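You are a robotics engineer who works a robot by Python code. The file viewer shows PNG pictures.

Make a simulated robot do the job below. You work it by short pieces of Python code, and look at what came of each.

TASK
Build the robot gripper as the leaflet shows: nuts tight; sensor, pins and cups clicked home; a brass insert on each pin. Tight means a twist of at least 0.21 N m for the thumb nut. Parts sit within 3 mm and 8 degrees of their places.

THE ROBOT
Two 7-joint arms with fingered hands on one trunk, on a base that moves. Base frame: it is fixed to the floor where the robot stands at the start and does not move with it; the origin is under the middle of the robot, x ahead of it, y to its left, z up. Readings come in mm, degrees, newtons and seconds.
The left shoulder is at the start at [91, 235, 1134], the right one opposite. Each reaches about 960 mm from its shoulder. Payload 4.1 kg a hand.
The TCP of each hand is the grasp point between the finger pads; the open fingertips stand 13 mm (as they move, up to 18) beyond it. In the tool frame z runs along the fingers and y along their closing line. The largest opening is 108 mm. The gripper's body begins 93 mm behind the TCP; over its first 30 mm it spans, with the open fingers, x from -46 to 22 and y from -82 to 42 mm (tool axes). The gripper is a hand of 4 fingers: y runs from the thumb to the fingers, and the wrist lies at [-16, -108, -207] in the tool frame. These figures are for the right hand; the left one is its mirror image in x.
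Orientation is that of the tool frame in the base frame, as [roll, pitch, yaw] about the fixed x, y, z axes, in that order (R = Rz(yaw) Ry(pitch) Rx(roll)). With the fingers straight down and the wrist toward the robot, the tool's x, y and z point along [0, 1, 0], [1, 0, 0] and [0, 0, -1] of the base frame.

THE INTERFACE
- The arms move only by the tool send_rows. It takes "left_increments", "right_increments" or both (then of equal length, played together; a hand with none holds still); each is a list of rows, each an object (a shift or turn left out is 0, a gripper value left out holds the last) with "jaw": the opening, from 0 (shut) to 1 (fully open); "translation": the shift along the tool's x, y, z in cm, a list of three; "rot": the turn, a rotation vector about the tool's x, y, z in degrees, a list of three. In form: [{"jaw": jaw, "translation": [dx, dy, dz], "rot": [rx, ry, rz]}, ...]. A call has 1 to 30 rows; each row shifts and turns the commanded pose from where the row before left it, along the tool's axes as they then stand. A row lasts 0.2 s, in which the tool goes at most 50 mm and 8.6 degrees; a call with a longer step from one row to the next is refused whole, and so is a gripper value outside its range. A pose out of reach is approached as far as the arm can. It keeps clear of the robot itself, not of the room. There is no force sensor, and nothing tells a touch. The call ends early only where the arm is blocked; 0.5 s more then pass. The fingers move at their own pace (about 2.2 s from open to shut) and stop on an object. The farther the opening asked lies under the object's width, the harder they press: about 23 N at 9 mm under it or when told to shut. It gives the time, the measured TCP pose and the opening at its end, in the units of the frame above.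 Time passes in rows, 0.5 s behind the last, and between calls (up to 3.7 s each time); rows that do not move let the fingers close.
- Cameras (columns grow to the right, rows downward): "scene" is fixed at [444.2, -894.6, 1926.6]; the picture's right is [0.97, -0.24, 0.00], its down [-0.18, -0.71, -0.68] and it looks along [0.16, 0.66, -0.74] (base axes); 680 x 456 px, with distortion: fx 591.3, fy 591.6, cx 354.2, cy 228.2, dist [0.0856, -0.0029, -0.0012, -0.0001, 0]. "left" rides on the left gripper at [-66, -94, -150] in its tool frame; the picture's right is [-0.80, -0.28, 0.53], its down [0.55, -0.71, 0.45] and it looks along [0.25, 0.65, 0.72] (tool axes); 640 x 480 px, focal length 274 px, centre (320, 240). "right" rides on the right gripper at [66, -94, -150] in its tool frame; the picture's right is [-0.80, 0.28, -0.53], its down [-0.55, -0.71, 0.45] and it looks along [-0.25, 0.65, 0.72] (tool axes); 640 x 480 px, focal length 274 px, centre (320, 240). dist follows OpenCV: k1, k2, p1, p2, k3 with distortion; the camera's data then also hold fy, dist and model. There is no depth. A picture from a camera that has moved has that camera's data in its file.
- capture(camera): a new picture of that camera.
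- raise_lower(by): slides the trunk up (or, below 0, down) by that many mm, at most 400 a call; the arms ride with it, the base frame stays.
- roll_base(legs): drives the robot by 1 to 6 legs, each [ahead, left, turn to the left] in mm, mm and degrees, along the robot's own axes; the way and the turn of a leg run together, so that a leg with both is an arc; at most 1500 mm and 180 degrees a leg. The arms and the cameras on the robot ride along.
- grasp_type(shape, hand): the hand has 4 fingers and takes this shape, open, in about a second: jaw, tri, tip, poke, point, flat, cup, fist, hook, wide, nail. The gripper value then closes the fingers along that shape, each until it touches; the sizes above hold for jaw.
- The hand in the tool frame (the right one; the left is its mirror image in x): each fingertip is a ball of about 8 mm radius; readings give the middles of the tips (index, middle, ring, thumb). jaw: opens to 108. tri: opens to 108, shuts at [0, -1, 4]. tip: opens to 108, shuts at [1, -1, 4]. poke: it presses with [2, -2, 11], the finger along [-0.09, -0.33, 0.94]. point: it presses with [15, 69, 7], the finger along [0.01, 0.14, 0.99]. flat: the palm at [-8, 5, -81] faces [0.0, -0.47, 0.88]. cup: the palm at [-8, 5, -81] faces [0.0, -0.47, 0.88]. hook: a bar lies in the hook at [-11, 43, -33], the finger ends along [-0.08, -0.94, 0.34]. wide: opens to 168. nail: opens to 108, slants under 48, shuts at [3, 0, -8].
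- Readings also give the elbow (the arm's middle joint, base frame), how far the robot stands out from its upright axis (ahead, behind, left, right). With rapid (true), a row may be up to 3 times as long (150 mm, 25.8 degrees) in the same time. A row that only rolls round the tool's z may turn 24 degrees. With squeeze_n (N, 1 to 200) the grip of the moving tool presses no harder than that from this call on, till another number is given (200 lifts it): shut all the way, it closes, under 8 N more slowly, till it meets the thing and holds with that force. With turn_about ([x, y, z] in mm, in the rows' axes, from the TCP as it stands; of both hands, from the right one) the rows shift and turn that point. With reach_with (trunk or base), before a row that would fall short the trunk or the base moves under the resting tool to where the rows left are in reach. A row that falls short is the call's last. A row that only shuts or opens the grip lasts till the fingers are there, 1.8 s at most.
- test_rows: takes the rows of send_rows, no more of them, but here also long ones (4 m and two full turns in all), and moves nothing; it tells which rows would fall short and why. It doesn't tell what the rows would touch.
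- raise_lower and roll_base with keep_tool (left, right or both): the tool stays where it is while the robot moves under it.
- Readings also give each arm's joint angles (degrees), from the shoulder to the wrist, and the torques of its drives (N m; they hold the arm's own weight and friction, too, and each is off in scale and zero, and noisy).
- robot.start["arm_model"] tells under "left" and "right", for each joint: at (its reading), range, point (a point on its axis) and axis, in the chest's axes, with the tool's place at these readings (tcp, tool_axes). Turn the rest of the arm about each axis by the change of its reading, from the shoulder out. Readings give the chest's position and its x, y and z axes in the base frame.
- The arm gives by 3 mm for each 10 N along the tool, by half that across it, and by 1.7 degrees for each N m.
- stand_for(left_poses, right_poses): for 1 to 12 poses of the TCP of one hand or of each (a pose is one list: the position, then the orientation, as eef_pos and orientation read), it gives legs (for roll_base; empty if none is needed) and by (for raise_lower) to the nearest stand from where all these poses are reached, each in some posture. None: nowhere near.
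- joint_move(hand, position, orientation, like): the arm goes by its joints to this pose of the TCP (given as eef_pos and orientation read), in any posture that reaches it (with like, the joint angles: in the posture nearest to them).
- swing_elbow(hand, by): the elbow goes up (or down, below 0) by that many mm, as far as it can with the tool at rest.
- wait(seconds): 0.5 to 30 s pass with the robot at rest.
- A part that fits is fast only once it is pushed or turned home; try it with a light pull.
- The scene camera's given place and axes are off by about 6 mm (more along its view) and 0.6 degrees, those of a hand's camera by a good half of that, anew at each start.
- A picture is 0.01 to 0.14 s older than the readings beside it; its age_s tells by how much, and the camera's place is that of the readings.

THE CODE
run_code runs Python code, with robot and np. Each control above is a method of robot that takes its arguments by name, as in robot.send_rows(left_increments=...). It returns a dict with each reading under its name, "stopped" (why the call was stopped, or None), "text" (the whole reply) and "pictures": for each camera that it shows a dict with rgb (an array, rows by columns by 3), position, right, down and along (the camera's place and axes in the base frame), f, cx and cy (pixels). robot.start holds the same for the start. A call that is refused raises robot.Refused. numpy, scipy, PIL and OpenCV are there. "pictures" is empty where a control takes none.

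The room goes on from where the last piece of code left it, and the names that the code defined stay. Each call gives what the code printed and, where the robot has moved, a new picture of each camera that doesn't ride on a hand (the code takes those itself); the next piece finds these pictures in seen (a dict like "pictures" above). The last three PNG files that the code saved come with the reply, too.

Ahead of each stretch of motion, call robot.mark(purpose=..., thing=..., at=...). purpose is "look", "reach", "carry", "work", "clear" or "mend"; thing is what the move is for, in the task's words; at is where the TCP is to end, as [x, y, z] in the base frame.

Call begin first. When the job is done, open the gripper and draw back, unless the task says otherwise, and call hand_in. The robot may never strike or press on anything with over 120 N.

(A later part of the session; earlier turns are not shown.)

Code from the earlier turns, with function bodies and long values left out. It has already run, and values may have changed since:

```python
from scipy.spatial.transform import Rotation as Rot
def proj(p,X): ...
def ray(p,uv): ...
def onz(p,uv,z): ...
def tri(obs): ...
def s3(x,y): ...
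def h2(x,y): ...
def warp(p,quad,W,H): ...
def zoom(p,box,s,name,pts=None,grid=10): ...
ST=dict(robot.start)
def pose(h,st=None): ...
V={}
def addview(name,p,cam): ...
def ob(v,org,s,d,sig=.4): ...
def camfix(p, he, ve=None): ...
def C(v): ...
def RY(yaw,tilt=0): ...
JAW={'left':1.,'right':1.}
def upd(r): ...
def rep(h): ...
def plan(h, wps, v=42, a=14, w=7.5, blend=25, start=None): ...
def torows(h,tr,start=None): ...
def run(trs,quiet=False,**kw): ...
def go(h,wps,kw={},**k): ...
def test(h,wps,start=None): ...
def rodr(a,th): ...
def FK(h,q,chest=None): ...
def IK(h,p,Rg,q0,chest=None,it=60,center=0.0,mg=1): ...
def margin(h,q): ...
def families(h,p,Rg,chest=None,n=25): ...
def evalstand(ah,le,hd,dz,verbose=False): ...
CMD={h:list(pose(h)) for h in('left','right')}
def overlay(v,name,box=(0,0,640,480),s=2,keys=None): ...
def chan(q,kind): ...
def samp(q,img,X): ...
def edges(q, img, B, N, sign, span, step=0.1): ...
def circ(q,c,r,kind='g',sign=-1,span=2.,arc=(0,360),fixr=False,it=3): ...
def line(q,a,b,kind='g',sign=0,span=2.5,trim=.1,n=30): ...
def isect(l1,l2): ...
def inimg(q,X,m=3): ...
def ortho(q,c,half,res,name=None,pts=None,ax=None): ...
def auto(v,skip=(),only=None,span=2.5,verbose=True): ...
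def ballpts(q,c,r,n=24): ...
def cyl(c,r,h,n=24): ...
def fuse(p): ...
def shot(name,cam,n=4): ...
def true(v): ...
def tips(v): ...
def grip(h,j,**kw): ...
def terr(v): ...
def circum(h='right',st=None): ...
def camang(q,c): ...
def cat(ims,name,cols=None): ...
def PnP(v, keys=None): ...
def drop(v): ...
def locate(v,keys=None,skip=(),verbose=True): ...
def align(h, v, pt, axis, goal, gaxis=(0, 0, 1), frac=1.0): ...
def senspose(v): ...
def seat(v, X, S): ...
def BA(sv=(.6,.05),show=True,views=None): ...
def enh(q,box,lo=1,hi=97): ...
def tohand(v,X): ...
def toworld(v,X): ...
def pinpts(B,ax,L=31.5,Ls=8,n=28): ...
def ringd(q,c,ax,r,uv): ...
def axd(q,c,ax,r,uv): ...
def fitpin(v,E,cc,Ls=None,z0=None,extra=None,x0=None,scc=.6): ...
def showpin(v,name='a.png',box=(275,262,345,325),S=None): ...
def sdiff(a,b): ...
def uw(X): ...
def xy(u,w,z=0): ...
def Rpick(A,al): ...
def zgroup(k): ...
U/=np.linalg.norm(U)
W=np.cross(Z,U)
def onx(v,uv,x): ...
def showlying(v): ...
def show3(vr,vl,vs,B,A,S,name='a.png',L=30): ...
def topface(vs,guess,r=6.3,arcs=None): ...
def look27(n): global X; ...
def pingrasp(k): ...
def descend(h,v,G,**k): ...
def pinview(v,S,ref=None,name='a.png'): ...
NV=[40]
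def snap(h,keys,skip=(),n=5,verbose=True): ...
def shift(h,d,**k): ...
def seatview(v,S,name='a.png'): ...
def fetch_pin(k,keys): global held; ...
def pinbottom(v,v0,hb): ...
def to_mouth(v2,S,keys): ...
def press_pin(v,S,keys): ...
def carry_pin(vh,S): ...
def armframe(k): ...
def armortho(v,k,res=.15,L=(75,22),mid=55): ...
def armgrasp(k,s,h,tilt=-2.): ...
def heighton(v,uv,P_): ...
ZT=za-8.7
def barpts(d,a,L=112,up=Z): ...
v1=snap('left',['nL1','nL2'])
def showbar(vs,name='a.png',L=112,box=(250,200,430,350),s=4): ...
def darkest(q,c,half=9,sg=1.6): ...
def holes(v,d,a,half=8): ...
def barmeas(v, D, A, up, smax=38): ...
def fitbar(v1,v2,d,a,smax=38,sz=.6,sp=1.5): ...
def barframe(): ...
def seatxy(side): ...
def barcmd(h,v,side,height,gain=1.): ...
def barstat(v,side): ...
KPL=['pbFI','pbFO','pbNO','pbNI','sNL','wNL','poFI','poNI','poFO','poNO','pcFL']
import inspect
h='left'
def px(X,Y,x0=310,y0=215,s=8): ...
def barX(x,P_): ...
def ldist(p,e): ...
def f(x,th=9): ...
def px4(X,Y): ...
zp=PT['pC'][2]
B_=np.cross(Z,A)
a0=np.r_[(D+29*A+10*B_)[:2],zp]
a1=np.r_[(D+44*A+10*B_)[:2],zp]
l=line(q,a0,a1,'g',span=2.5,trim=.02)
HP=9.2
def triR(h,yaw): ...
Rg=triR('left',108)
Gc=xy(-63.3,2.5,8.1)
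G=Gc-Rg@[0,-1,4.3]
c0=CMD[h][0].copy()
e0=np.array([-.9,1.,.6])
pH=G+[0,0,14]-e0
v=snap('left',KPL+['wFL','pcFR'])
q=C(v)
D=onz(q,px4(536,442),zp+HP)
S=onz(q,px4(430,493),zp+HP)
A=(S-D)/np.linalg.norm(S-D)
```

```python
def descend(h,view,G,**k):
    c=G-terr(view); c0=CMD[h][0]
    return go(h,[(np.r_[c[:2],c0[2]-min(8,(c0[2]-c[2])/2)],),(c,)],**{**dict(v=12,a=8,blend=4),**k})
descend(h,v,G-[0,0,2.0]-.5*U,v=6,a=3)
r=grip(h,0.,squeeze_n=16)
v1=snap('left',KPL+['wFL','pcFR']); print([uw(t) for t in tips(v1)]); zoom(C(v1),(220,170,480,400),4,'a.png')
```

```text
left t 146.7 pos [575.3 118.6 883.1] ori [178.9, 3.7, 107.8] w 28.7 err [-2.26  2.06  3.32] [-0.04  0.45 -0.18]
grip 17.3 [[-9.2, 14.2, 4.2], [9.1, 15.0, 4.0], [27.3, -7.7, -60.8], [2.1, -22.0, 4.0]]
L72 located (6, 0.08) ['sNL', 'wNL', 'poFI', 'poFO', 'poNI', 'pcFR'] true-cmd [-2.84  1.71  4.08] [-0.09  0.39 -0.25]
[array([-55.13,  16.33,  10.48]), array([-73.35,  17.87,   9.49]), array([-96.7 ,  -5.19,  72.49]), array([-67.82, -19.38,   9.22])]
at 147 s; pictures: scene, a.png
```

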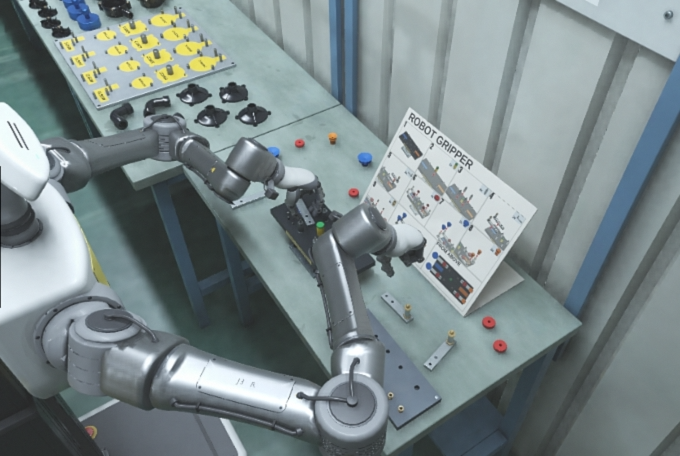

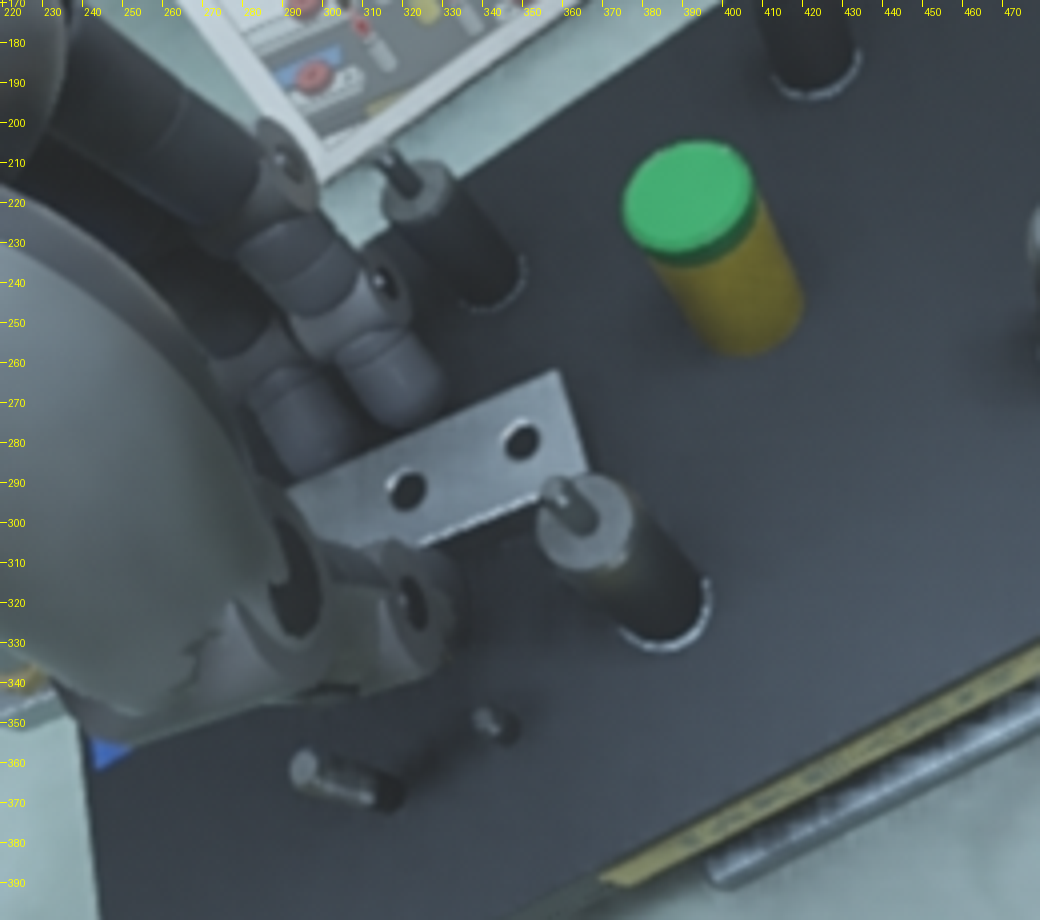

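```python
c=CMD[h][0]+[0,0,2.5]
r=run({h:[(c,CMD[h][1],0.)]*3}); print(ST['left_fingertips'])
v1=snap('left',KPL+['wFL','pcFR']); print([uw(t) for t in tips(v1)]); zoom(C(v1),(250,220,430,360),5,'a.png')
```

```text
left t 148.5 pos [574.7 118.8 883.4] ori [179.0, 3.6, 107.9] w 11.5 err [-2.86  2.26  1.12] [ 0.03  0.58 -0.08]
[[-9.9, 10.8, 4.1], [9.4, 13.3, 4.4], [26.6, -6.3, -65.8], [1.3, -19.3, 3.7]]
L73 located (7, 0.21) ['sNL', 'wNL', 'poFI', 'poFO', 'poNI', 'pbNO', 'pcFR'] true-cmd [-1.55  1.39  1.65] [-0.02  0.39 -0.16]
[array([-53.85,  14.02,  10.62]), array([-72.98,  17.27,   9.12]), array([-95.45,  -2.89,  77.65]), array([-66.17, -15.62,   9.68])]
at 148 s; pictures: scene, a.png
```

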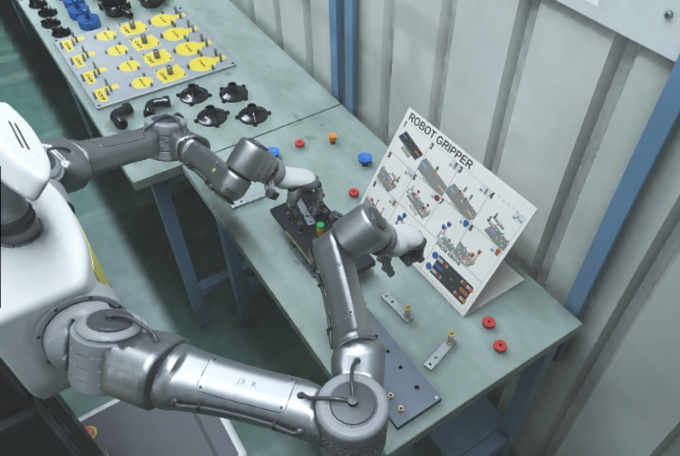

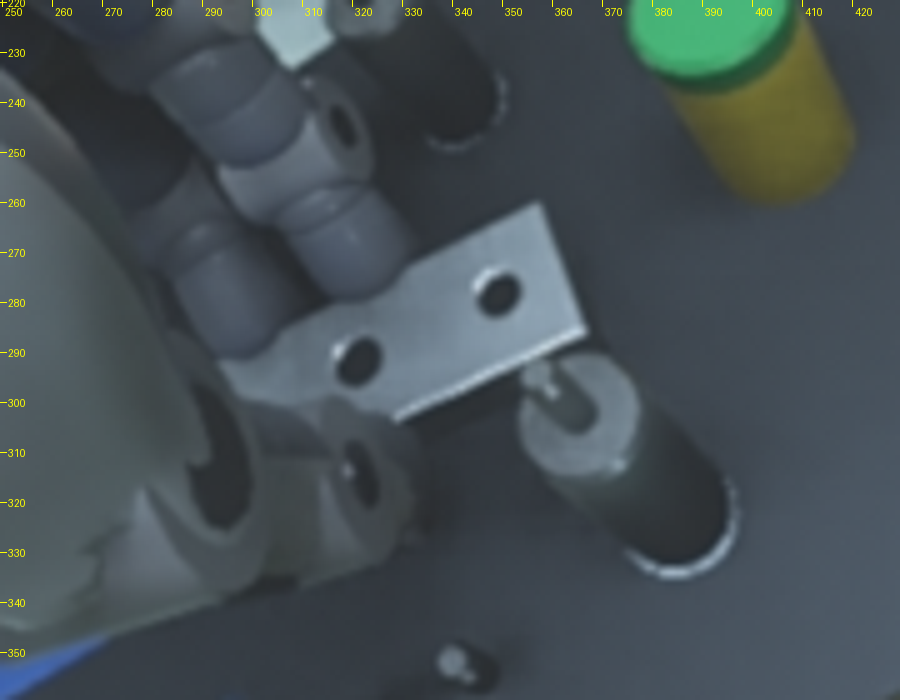

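```python
q=C(v1); 
def px5(X,Y): return np.array([X/5+250-.5,Y/5+220-.5])
D=onz(q,px5(499,295),zp+HP); S=onz(q,px5(359,363),zp+HP); A=(S-D)/np.linalg.norm(S-D)
f1,f2=holes(v1,D,A,3); D=f1[0]; A=(f2[0]-D); print(uw(D),uw(f2[0]),np.linalg.norm(A)); A/=np.linalg.norm(A)
robot.mark(purpose='carry',thing='long arm onto far-left stud and dowel',at=[float(x) for x in xy(-88,42,14)])
go(h,[(CMD[h][0]+[0,0,16]-2*U,)],v=5,a=2.5)
v=snap('left',KPL+['wFL','pcFR']); print(ST['left_fingertips'])
bar=fitbar(v1,v,D,A,smax=14); showbar([v1,v],box=(270,240,390,330),s=5); print(bar)
```

```text
[-40.19  -3.06   9.2 ] [-61.03  -0.46   9.2 ] 21.003235728483084
left t 150.0 pos [573.5 120.2 897.7] ori [178.7, 3.6, 107.8] w 11.6 err [-3.37  1.78 -0.58] [ 0.12  0.29 -0.16]
L74 located (8, 0.51) ['sNL', 'wNL', 'wFL', 'poFI', 'poFO', 'poNI', 'pbNO', 'pcFR'] true-cmd [-1.39  1.97  0.14] [ 0.01  0.23 -0.18]
[[-9.9, 10.8, 4.1], [9.4, 13.3, 4.4], [26.7, -3.9, -71.4], [1.3, -18.4, 3.0]]
moved on table [ 0. -0.  0.] -0.0 spacing 21.0
change in hand (along,across,up,roll,pitch,yaw) [ 0.3  -0.04 -0.16 -0.6   1.77  1.  ] res [ 0.4 -0.2 -0.4  0.1 -0.2  0.1  0.4 -0.  -0.3 -0.3  1.2  0.5] ['d', 's', 'far'] (0.12, 0.11) (0.09, 0.11)
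{'d': array([-23.91,  -5.27,   5.53]), 's': array([-2.97, -3.84,  4.85]), 'up': array([-0.03,  0.01, -1.  ])}
at 150 s; pictures: scene, a.png
```

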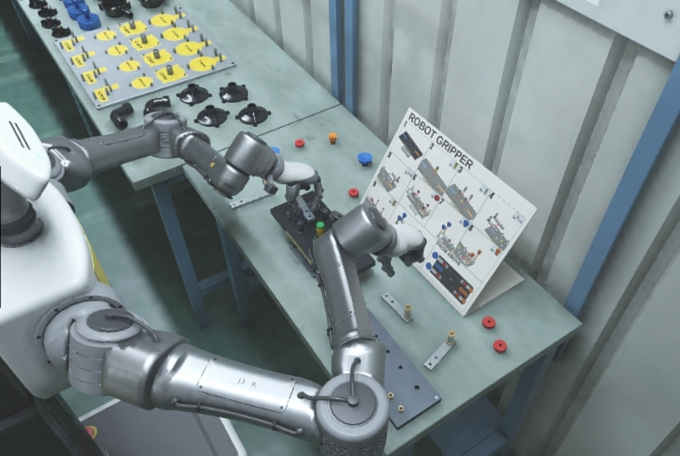

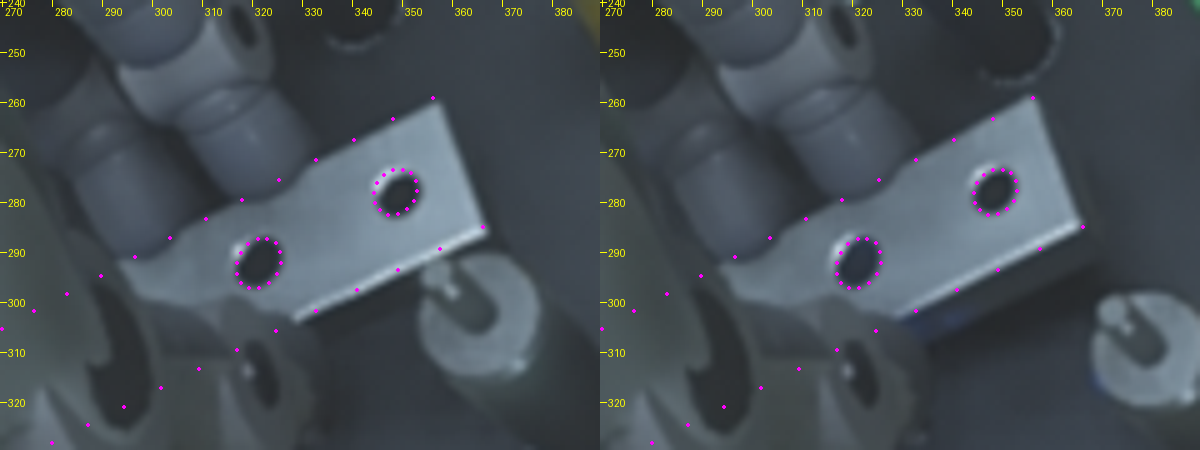

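```python
KPL2=['pbFI','pbFO','pbNO','pbNI','sNL','wNL','poFI','poNI','poFO','poNO','pcFL','pcFR']
locate(v,KPL2,skip=['pbNO'])
def barstat(v,side):
    d_,s_,a_=seatxy(side); up=true(v)[1]@bar['up']
    print('stud hole',uw(toworld(v,bar['s'])-HP*up)-uw(s_),'dowel hole',uw(toworld(v,bar['d'])-HP*up)-uw(d_),'tilt u,w',np.degrees([up@U,up@W]))
p,R=barcmd(h,v,'FL',28+HP,1.)
c0=CMD[h][0]; print(p-c0)
go(h,[(c0-20*U+5*W+[0,0,17],),(p+[0,0,2],R),(p,R)],v=12,a=5,blend=10)
v=snap('left',KPL2); barstat(v,'FL'); showbar([v],box=(270,240,390,330),s=7)
```

```text
L74 located (6, 0.07) ['sNL', 'wNL', 'poFI', 'poFO', 'poNI', 'pcFR'] true-cmd [-1.41  2.03  0.12] [-0.    0.21 -0.18]
[29.9  33.72 13.67]
left t 152.1 pos [605.7 154.9 911.3] ori [179.1, 2.1, 114.0] w 10.6 err [-1.07  2.76 -0.65] [-0.14 -0.04 -0.09]
L75 located (6, 0.08) ['sNL', 'wNL', 'pbFI', 'pbFO', 'pbNO', 'pbNI'] true-cmd [-1.21  2.57 -0.07] [-0.12 -0.14 -0.09]
stud hole [-0.38  0.46 27.8 ] dowel hole [-0.38  0.49 27.87] tilt u,w [-0.2  -0.31]
at 152 s; pictures: scene, a.png
```

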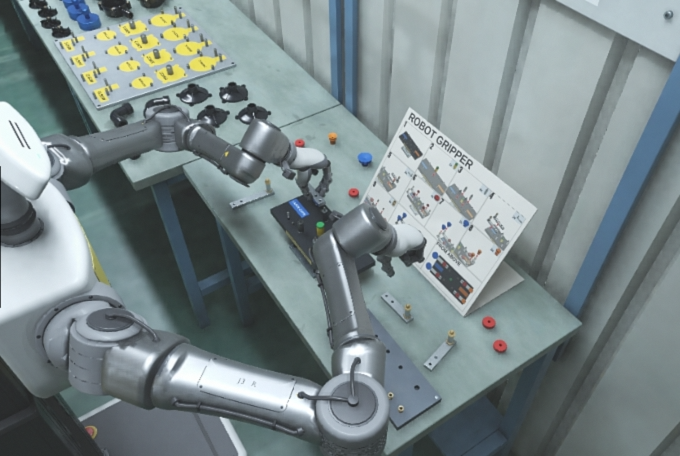

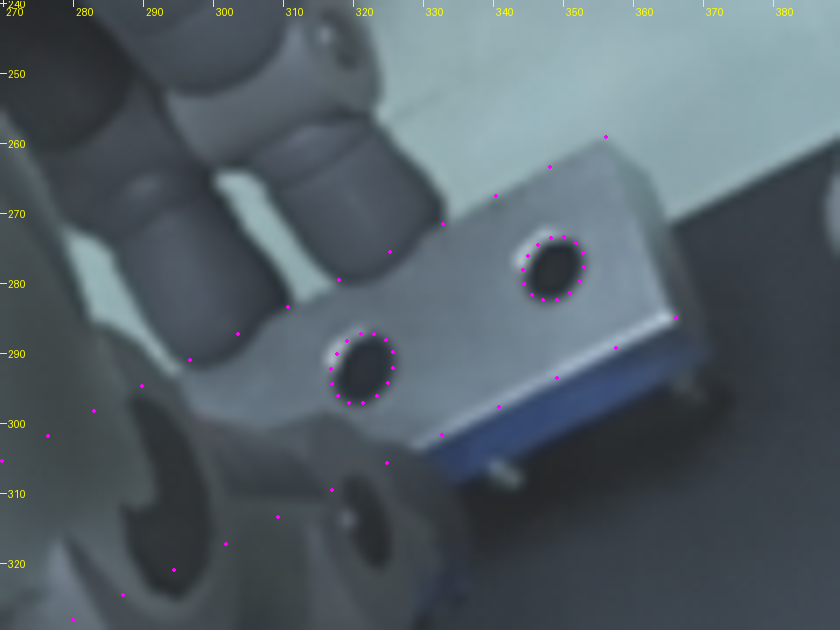

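```python
def botedge(v,s0=-7,s1=14):
    q=C(v); D=toworld(v,bar['d']); A=toworld(v,bar['s'])-D; A/=np.linalg.norm(A); up=true(v)[1]@bar['up']; B_=np.cross(up,A); sg=np.sign((q['position']-D)@B_)
    l=line(q,D+s0*A+10*sg*B_-HP*up,D+s1*A+10*sg*B_-HP*up,'blue' if h=='left' else 'or',span=2,trim=.02)
    return None if l is None else ((np.array(l[:2])-D+HP*up)@B_*sg,l[2])
def holeerr(v):
    q=C(v); D=toworld(v,bar['d']); S=toworld(v,bar['s']); f=[circ(q,c,r,'g',1,span=1.6) for c,r in((D,2.85),(S,3.25))]
    return [None if x is None else (uw(x[0])-uw(c))[:2] for x,c in zip(f,(D,S))]
print(botedge(v),holeerr(v))
c0=CMD[h][0]; dl=.35*U-.4*W
go(h,[(c0+dl+[0,0,-1.5],),(c0+dl+[0,0,-7],)],v=2,a=1.5,blend=.5)
v=snap('left',KPL2); barstat(v,'FL'); print(botedge(v),holeerr(v)); showbar([v],box=(270,240,390,330),s=7)
```

```text
(array([10.42, 10.38]), 0.042080269991669444) [array([ 0.  , -0.19]), array([ 0.23, -0.37])]
left t 153.6 pos [605.5 154.  906.8] ori [179.0, 2.1, 113.9] w 10.5 err [-1.01  2.32  1.85] [-0.1  -0.14 -0.19]
L76 located (7, 0.11) ['sNL', 'wNL', 'pbFI', 'pbFO', 'pbNO', 'pbNI', 'pcFL'] true-cmd [-0.95  2.23  2.22] [-0.09 -0.21 -0.09]
stud hole [ 0.38  0.21 23.09] dowel hole [ 0.38  0.24 23.16] tilt u,w [-0.2  -0.38]
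(array([10.15, 10.13]), 0.038598607863121054) [array([-0.11,  0.14]), array([ 0.13, -0.03])]
at 154 s; pictures: scene, a.png
```

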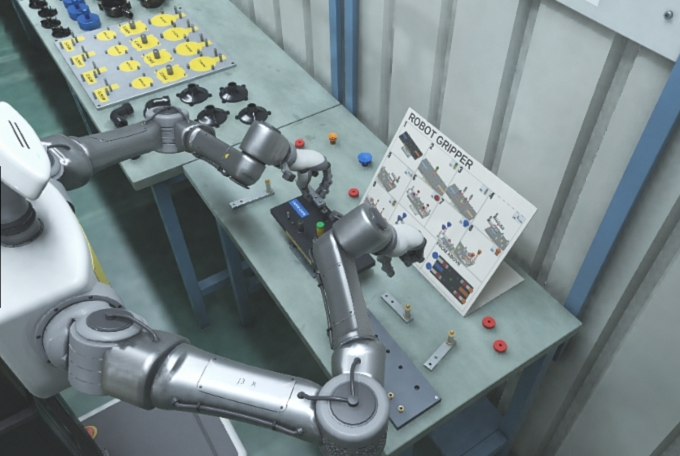

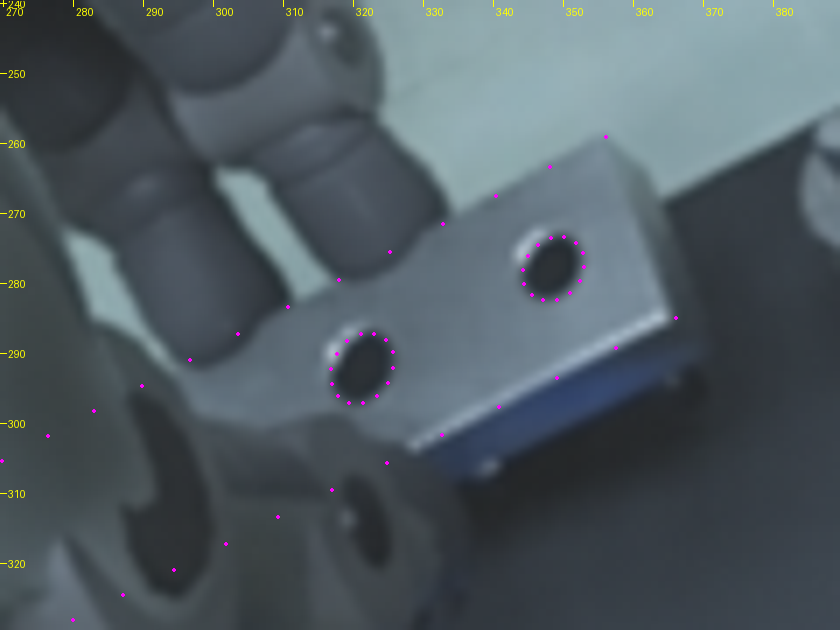

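```python
def wiggle(h,dc,r=.9,n=8,turns=1.25,dz=0,ph=0):
    c0=CMD[h][0].copy(); R_=CMD[h][1]; N=int(n*turns); tr=[]
    for i in range(1,N+1):
        a=np.radians(ph)+2*np.pi*i/n; rr=r*min(1,i/2)
        tr.append((c0+dc*min(1,i/2)+rr*(np.cos(a)*U+np.sin(a)*W)+[0,0,dz*i/N],R_,JAW[h]))
    tr.append((c0+dc+[0,0,dz],R_,JAW[h])); return run({h:tr})
robot.mark(purpose='work',thing='ease the long arm onto the stud',at=[float(x) for x in CMD[h][0]-[0,0,20]])
wiggle(h,-.5*U+.2*W,r=.9,ph=90)
v=snap('left',KPL2); barstat(v,'FL'); print(botedge(v),holeerr(v)); showbar([v],box=(270,240,390,330),s=7)
```

```text
left t 156.3 pos [605.3 154.6 906. ] ori [179.0, 2.0, 114.0] w 10.7 err [-1.23  2.39  1.05] [-0.01 -0.1  -0.09]
L77 located (7, 0.11) ['sNL', 'wNL', 'pbFI', 'pbFO', 'pbNO', 'pbNI', 'pcFL'] true-cmd [-0.34  2.58 -0.02] [-0.04 -0.14 -0.09]
stud hole [-0.26  1.09 20.85] dowel hole [-0.26  1.12 20.9 ] tilt u,w [-0.13 -0.33]
(array([11.02, 10.63]), 0.04767744996650475) [array([ 0.18, -0.76]), array([ 0.25, -0.59])]
at 156 s; pictures: scene, a.png
```

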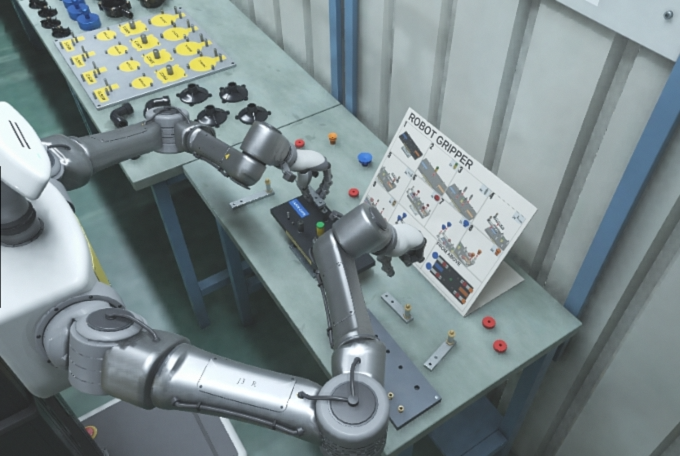

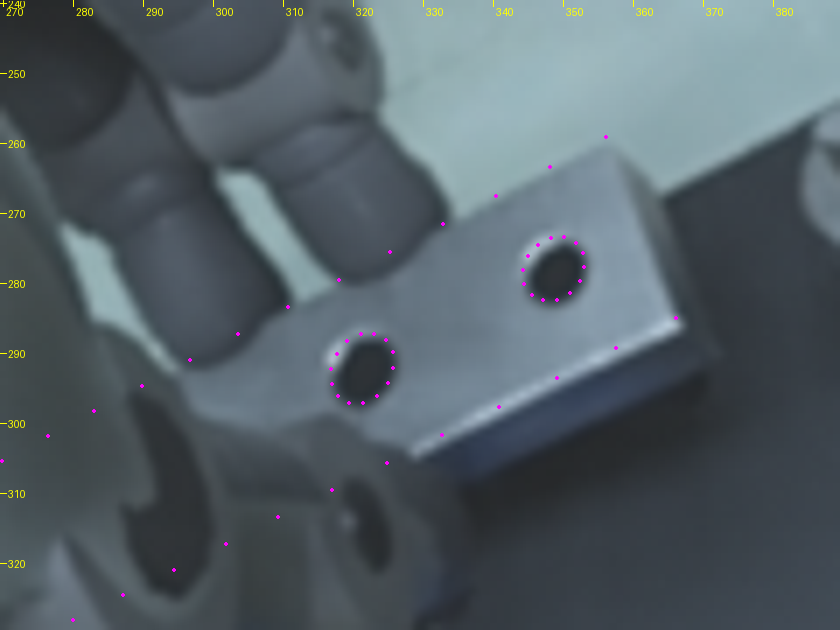

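```python
c0=CMD[h][0]; dl=-.6*W
go(h,[(c0+dl+[0,0,-1.5],),(c0+dl+[0,0,-12],)],v=3,a=1.5,blend=.5)
v=snap('left',KPL2); barstat(v,'FL'); print(botedge(v),holeerr(v)); showbar([v],box=(270,240,390,330),s=7)
```

```text
left t 158.0 pos [604.6 154.4 891.8] ori [178.9, 2.0, 114.0] w 10.6 err [-1.37  2.39 -1.15] [ 0.04 -0.19 -0.08]
L78 located (6, 0.12) ['sNL', 'wNL', 'pbFI', 'pbFO', 'pbNO', 'pbNI'] true-cmd [-0.51  2.95 -0.19] [-0.06 -0.17 -0.11]
stud hole [-0.67  0.46  8.67] dowel hole [-0.66  0.48  8.73] tilt u,w [-0.16 -0.36]
(array([10.52, 10.13]), 0.11070316758715387) [array([ 0.15, -0.33]), array([ 0.36, -0.41])]
at 158 s; pictures: scene, a.png
```

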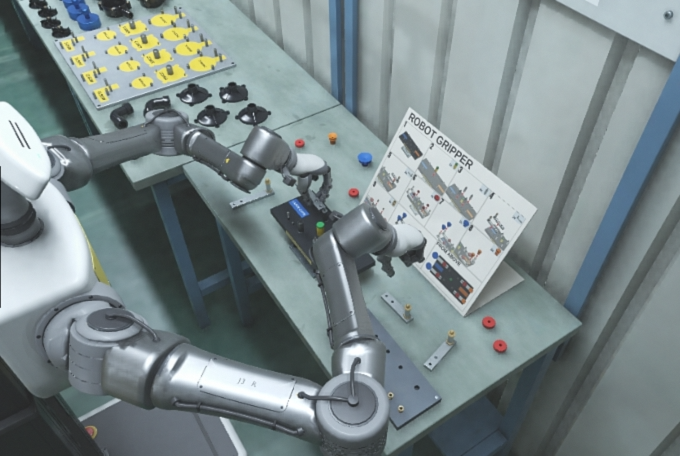

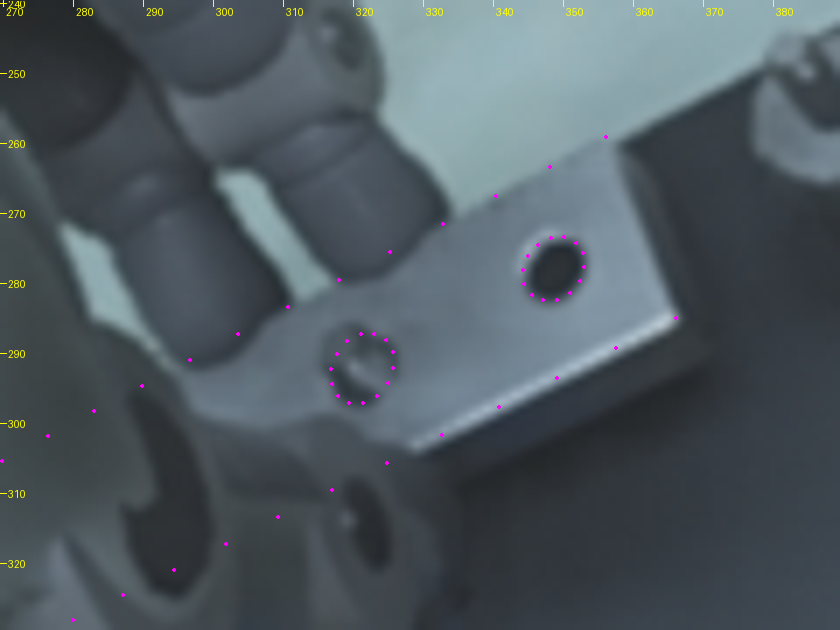

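```python
c0=CMD[h][0]; dl=.55*U-.1*W
go(h,[(c0+dl+[0,0,-.5],),(c0+dl+[0,0,-4],)],v=2,a=1.2,blend=.3)
v=snap('left',KPL2); barstat(v,'FL'); print(botedge(v),holeerr(v)); showbar([v],box=(270,240,390,330),s=7)
```

```text
left t 159.3 pos [605.3 154.8 889.4] ori [179.0, 2.1, 114.1] w 10.6 err [-0.76  3.34  0.45] [-0.1  -0.14  0.01]
L79 located (6, 0.12) ['sNL', 'wNL', 'pbFI', 'pbFO', 'pbNO', 'pbNI'] true-cmd [-0.66  2.67  1.28] [-0.02 -0.18 -0.03]
stud hole [0.1  0.13 6.14] dowel hole [0.1  0.19 6.18] tilt u,w [-0.12 -0.38]
(array([9.89, 9.93]), 0.18088939640880686) [array([ 0.1 , -0.35]), array([ 0.05, -0.12])]
at 159 s; pictures: scene, a.png
```

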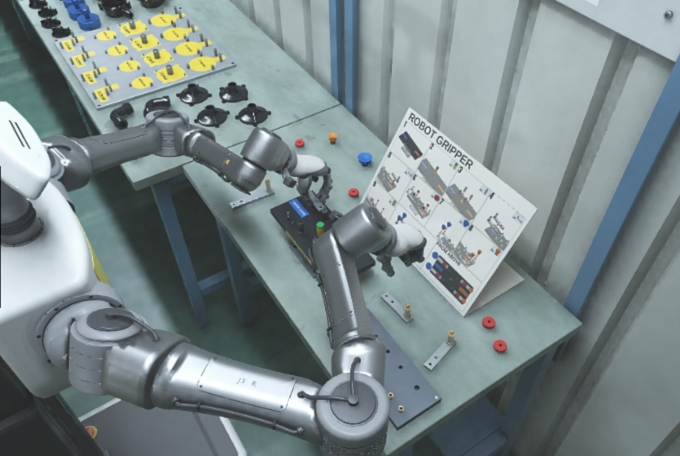

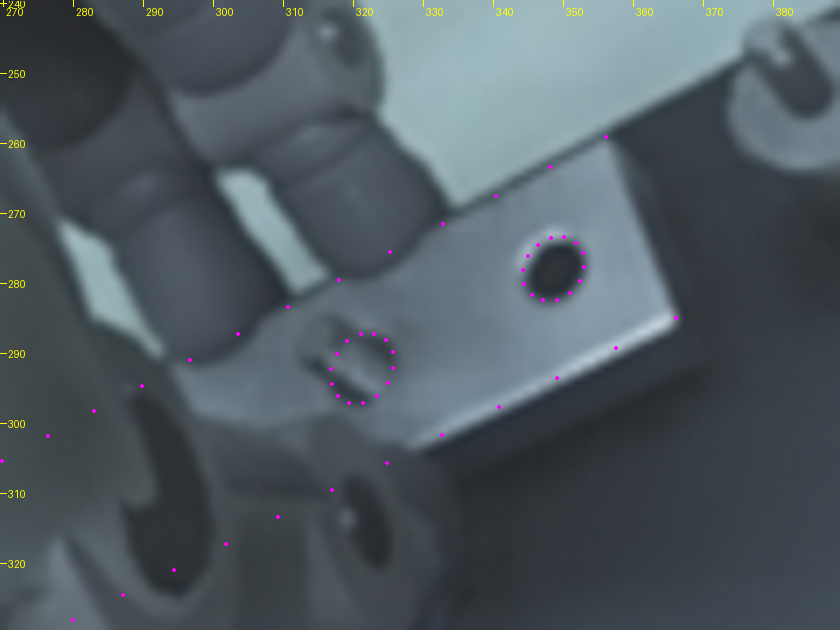

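```python
go(h,[(CMD[h][0]+[0,0,-6.6],)],v=2.5,a=1.5)
v=snap('left',KPL2); barstat(v,'FL'); print(botedge(v),holeerr(v),ST['left_fingertips']); showbar([v],box=(270,240,390,330),s=7)
```

```text
left t 160.6 pos [604.5 153.8 885.7] ori [179.0, 2.1, 114.1] w 10.6 err [-1.56  2.34  3.35] [-0.1  -0.14  0.01]
L80 located (6, 0.11) ['sNL', 'wNL', 'pbFI', 'pbFO', 'pbNO', 'pbNI'] true-cmd [-0.64  2.73  1.77] [-0.08 -0.16 -0.07]
stud hole [0.05 0.16 0.03] dowel hole [0.06 0.2  0.1 ] tilt u,w [-0.18 -0.34]
(array([10.71,  9.54]), 0.5027198323166975) [array([ 0.14, -0.26]), array([ 0.19, -0.27])] [[-9.9, 10.8, 4.1], [8.6, 12.1, 3.8], [26.7, -3.9, -71.4], [1.8, -19.2, 3.7]]
at 161 s; pictures: scene, a.png
```

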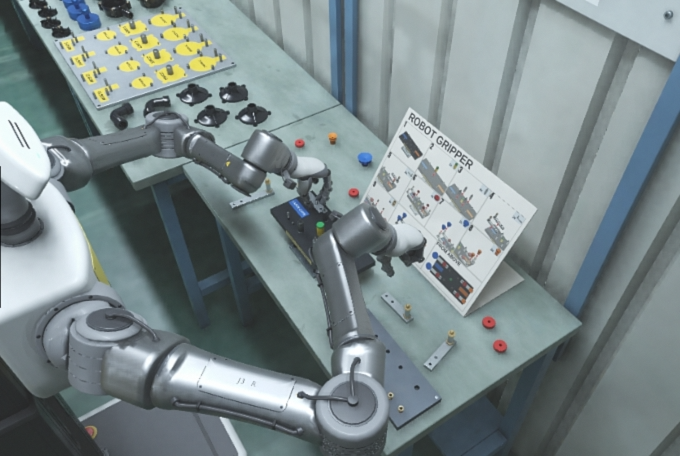

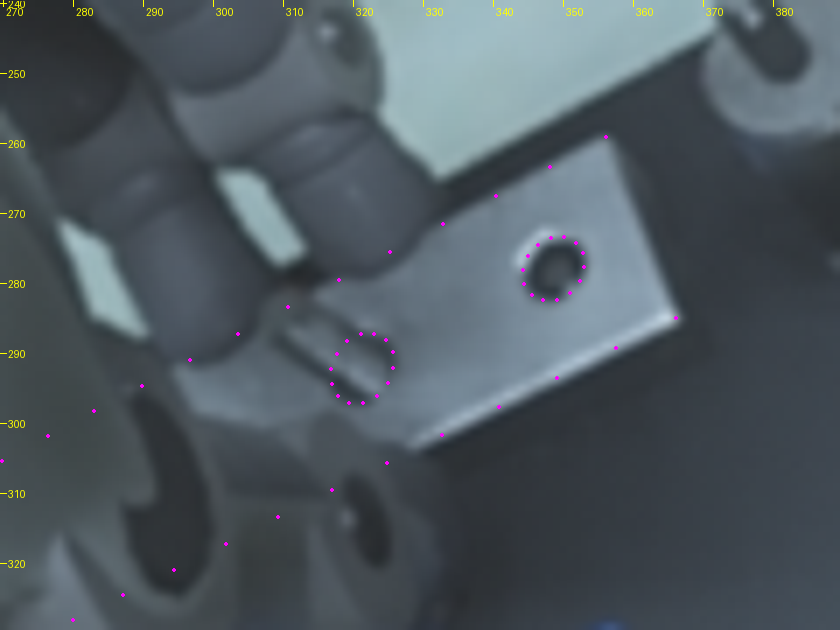

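```python
def triR(h,yaw):
    return RY(yaw)@Rot.from_rotvec(np.radians([-1.6,-1.5 if h=='left' else 1.5,0])).as_matrix()
Rt_=triR('left',110); print([ (Rt_@p)[2].round(1) for p in np.array([[-9.4,11,4.],[9.3,12.6,4.],[1,-19,4.]])])
def armgrasp(k,s,h,zs=ZT):
    d,a,b=armframe(k); yaw=np.degrees(np.arctan2(a[1],a[0]))+(180 if h=='right' else 0); Rg=triR(h,yaw)
    G=np.r_[(d+a*s)[:2],0]-Rg@[0,-2.,4]; G[2]=zs+13.8-1.0
    return G,Rg
G,Rg=armgrasp('aL2',24,'left'); print(G,uw(G),Rg)
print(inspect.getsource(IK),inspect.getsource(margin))
```

```text
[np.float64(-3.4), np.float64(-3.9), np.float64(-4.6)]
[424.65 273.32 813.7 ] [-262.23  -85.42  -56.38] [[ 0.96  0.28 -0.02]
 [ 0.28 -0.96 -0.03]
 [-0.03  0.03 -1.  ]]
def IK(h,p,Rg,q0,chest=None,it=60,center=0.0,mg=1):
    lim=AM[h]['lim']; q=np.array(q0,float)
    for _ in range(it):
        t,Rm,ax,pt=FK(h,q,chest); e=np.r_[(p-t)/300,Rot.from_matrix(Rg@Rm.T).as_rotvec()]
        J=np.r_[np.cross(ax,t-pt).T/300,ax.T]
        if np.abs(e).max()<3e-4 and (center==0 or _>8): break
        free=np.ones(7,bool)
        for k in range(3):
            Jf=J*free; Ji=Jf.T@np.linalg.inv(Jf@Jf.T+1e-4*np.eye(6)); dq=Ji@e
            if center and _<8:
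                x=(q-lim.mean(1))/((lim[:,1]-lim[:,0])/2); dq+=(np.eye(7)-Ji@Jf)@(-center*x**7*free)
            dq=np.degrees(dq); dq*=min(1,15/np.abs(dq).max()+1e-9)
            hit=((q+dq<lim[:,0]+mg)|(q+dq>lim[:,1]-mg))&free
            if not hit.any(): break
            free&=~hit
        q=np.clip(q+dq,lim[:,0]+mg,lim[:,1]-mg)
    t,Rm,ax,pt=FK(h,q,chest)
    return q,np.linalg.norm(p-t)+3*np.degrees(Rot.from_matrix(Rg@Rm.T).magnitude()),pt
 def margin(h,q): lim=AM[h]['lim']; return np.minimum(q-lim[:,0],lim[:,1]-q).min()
at 161 s; pictures: none, as the robot has not moved
```

```python
robot.mark(purpose='clear',thing='long arm on the far-left stud',at=[float(x) for x in CMD[h][0]+[0,0,60]])
c0=CMD[h][0].copy(); R0=CMD[h][1]
run({h:[(c0+[0,0,.8],R0,.25)]},quiet=True)
robot.mark(purpose='reach',thing='second long arm',at=[float(x) for x in G])
pH=G+[0,0,38]+[1.2,-1.5,0]
wps=[(c0+[0,0,75],None,.27),(np.r_[(c0[:2]*.25+G[:2]*.75),950],RY(40,-2),.3),(pH+[0,0,35],Rg,.3),(pH,Rg,.3)]
tr=plan(h,wps,v=38,a=12,w=8,blend=30); print(len(tr))
t=robot.test_rows(left_increments=torows(h,tr)[:30]); print(t['text'][:300])
run({h:tr})
LT=['nL1','nL2','aL2d','aL2s','bc1','oc2']
v=snap('left',LT+KPL2); overlay(v,'a.png',s=2)
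```

```text
19
every row is in reach
left fingertips at the last pose, as now bent (base frame): [[421.0, 251.0, 849.0], [439.0, 256.0, 849.0], [449.0, 291.0, 912.0], [420.0, 298.0, 848.0]]
left t 166.8 pos [425.5 274.3 853.9] ori [178.2, 1.7, 16.5] w 31.0 err [-0.35  2.48  2.2 ] [-0.25  0.14  0.16]
L81 located (4, 0.21) ['nL1', 'aL2d', 'aL2s', 'poNI'] true-cmd [-0.88  1.25  1.79] [-0.2  -0.02  0.39]
at 167 s; pictures: scene, a.png
```

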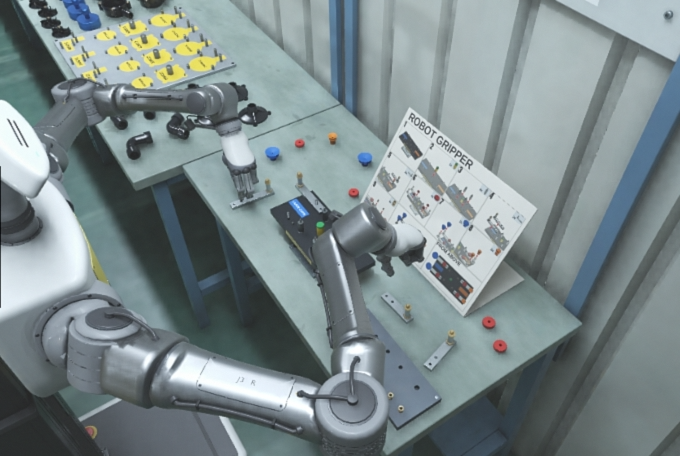

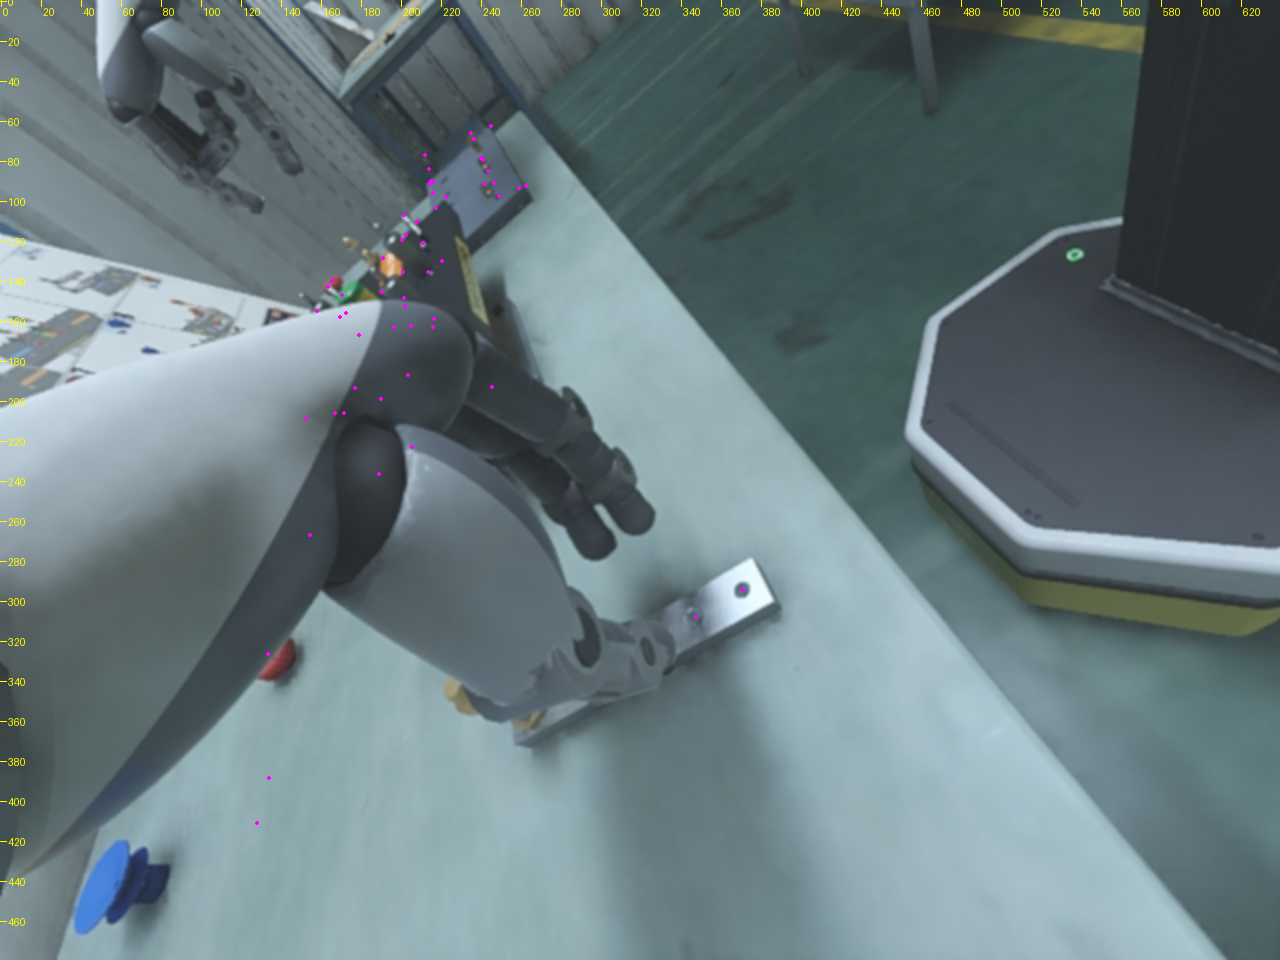

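```python
locate(v,['aL2d'])
q=C(v); d,a,b=armframe('aL2'); print(d,a)
cat([zoom(q,(320,265,400,340),8,None,proj(q,barpts(d,a))),zoom(q,(25,405,105,480),8,None)],'a.png')
print([uw(t) for t in tips(v)], uw(G))
```

```text
L81 located (1, 0.01) ['aL2d'] true-cmd [-0.77  1.08  1.03] [-0.33  0.08  0.17]
[400.99 268.34 809.6 ] [0.96 0.28 0.  ]
[array([-239.97,  -95.71,  -20.54]), array([-237.07,  -77.86,  -20.91]), array([-268.42,  -56.46,   41.71]), array([-285.68,  -83.  ,  -21.47])] [-262.23  -85.42  -56.38]
at 167 s; pictures: a.png
```

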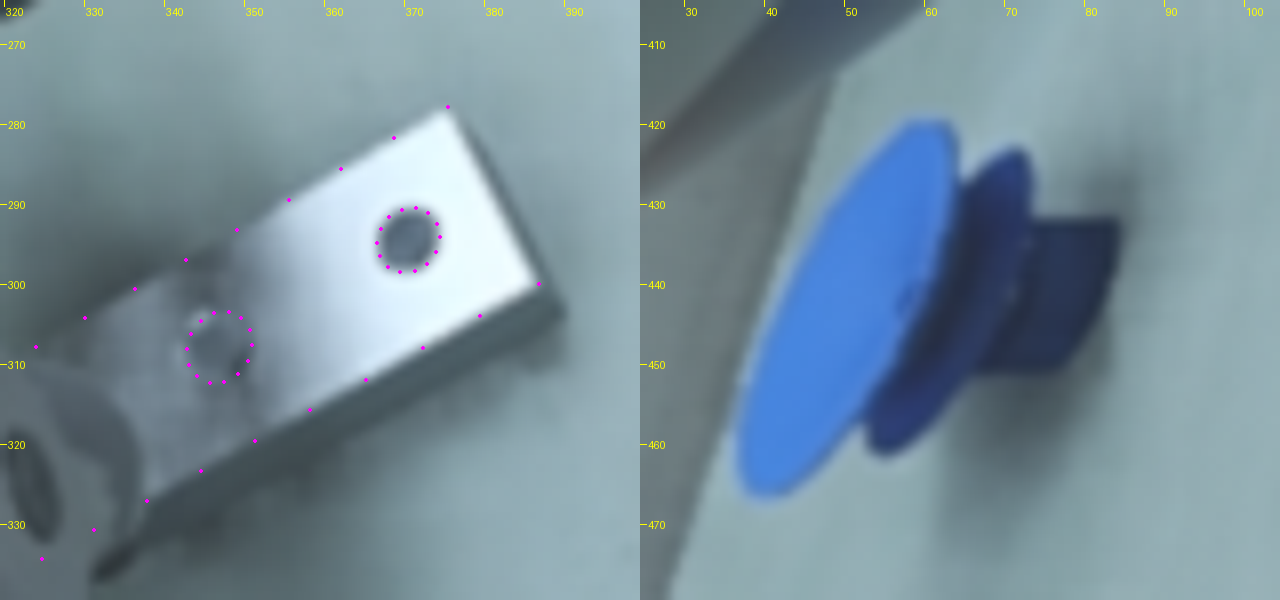

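```python
descend(h,v,G,v=12,a=5)
r=grip(h,0.,squeeze_n=16)
v1='L%d'%NV[0]; NV[0]+=1; shot(v1,h,5); print(terr(v1),[uw(t) for t in tips(v1)]); zoom(C(v1),(270,240,390,330),7,'a.png')
```

```text
left t 168.4 pos [424.4 275.  814.7] ori [178.1, 1.5, 16.6] w 31.1 err [-1.02  2.76  2.03] [-0.29 -0.08  0.26]
grip 16.9 [[-9.2, 14.3, 4.4], [10.2, 14.6, 3.9], [27.0, -7.2, -64.8], [-0.8, -15.0, 2.2]]
[-1.05  1.61  1.11] [array([-248.97,  -95.65,  -59.99]), array([-247.52,  -76.3 ,  -60.02]), array([-270.31,  -56.21,    7.47]), array([-277.77,  -85.47,  -58.95])]
at 170 s; pictures: scene, a.png
```

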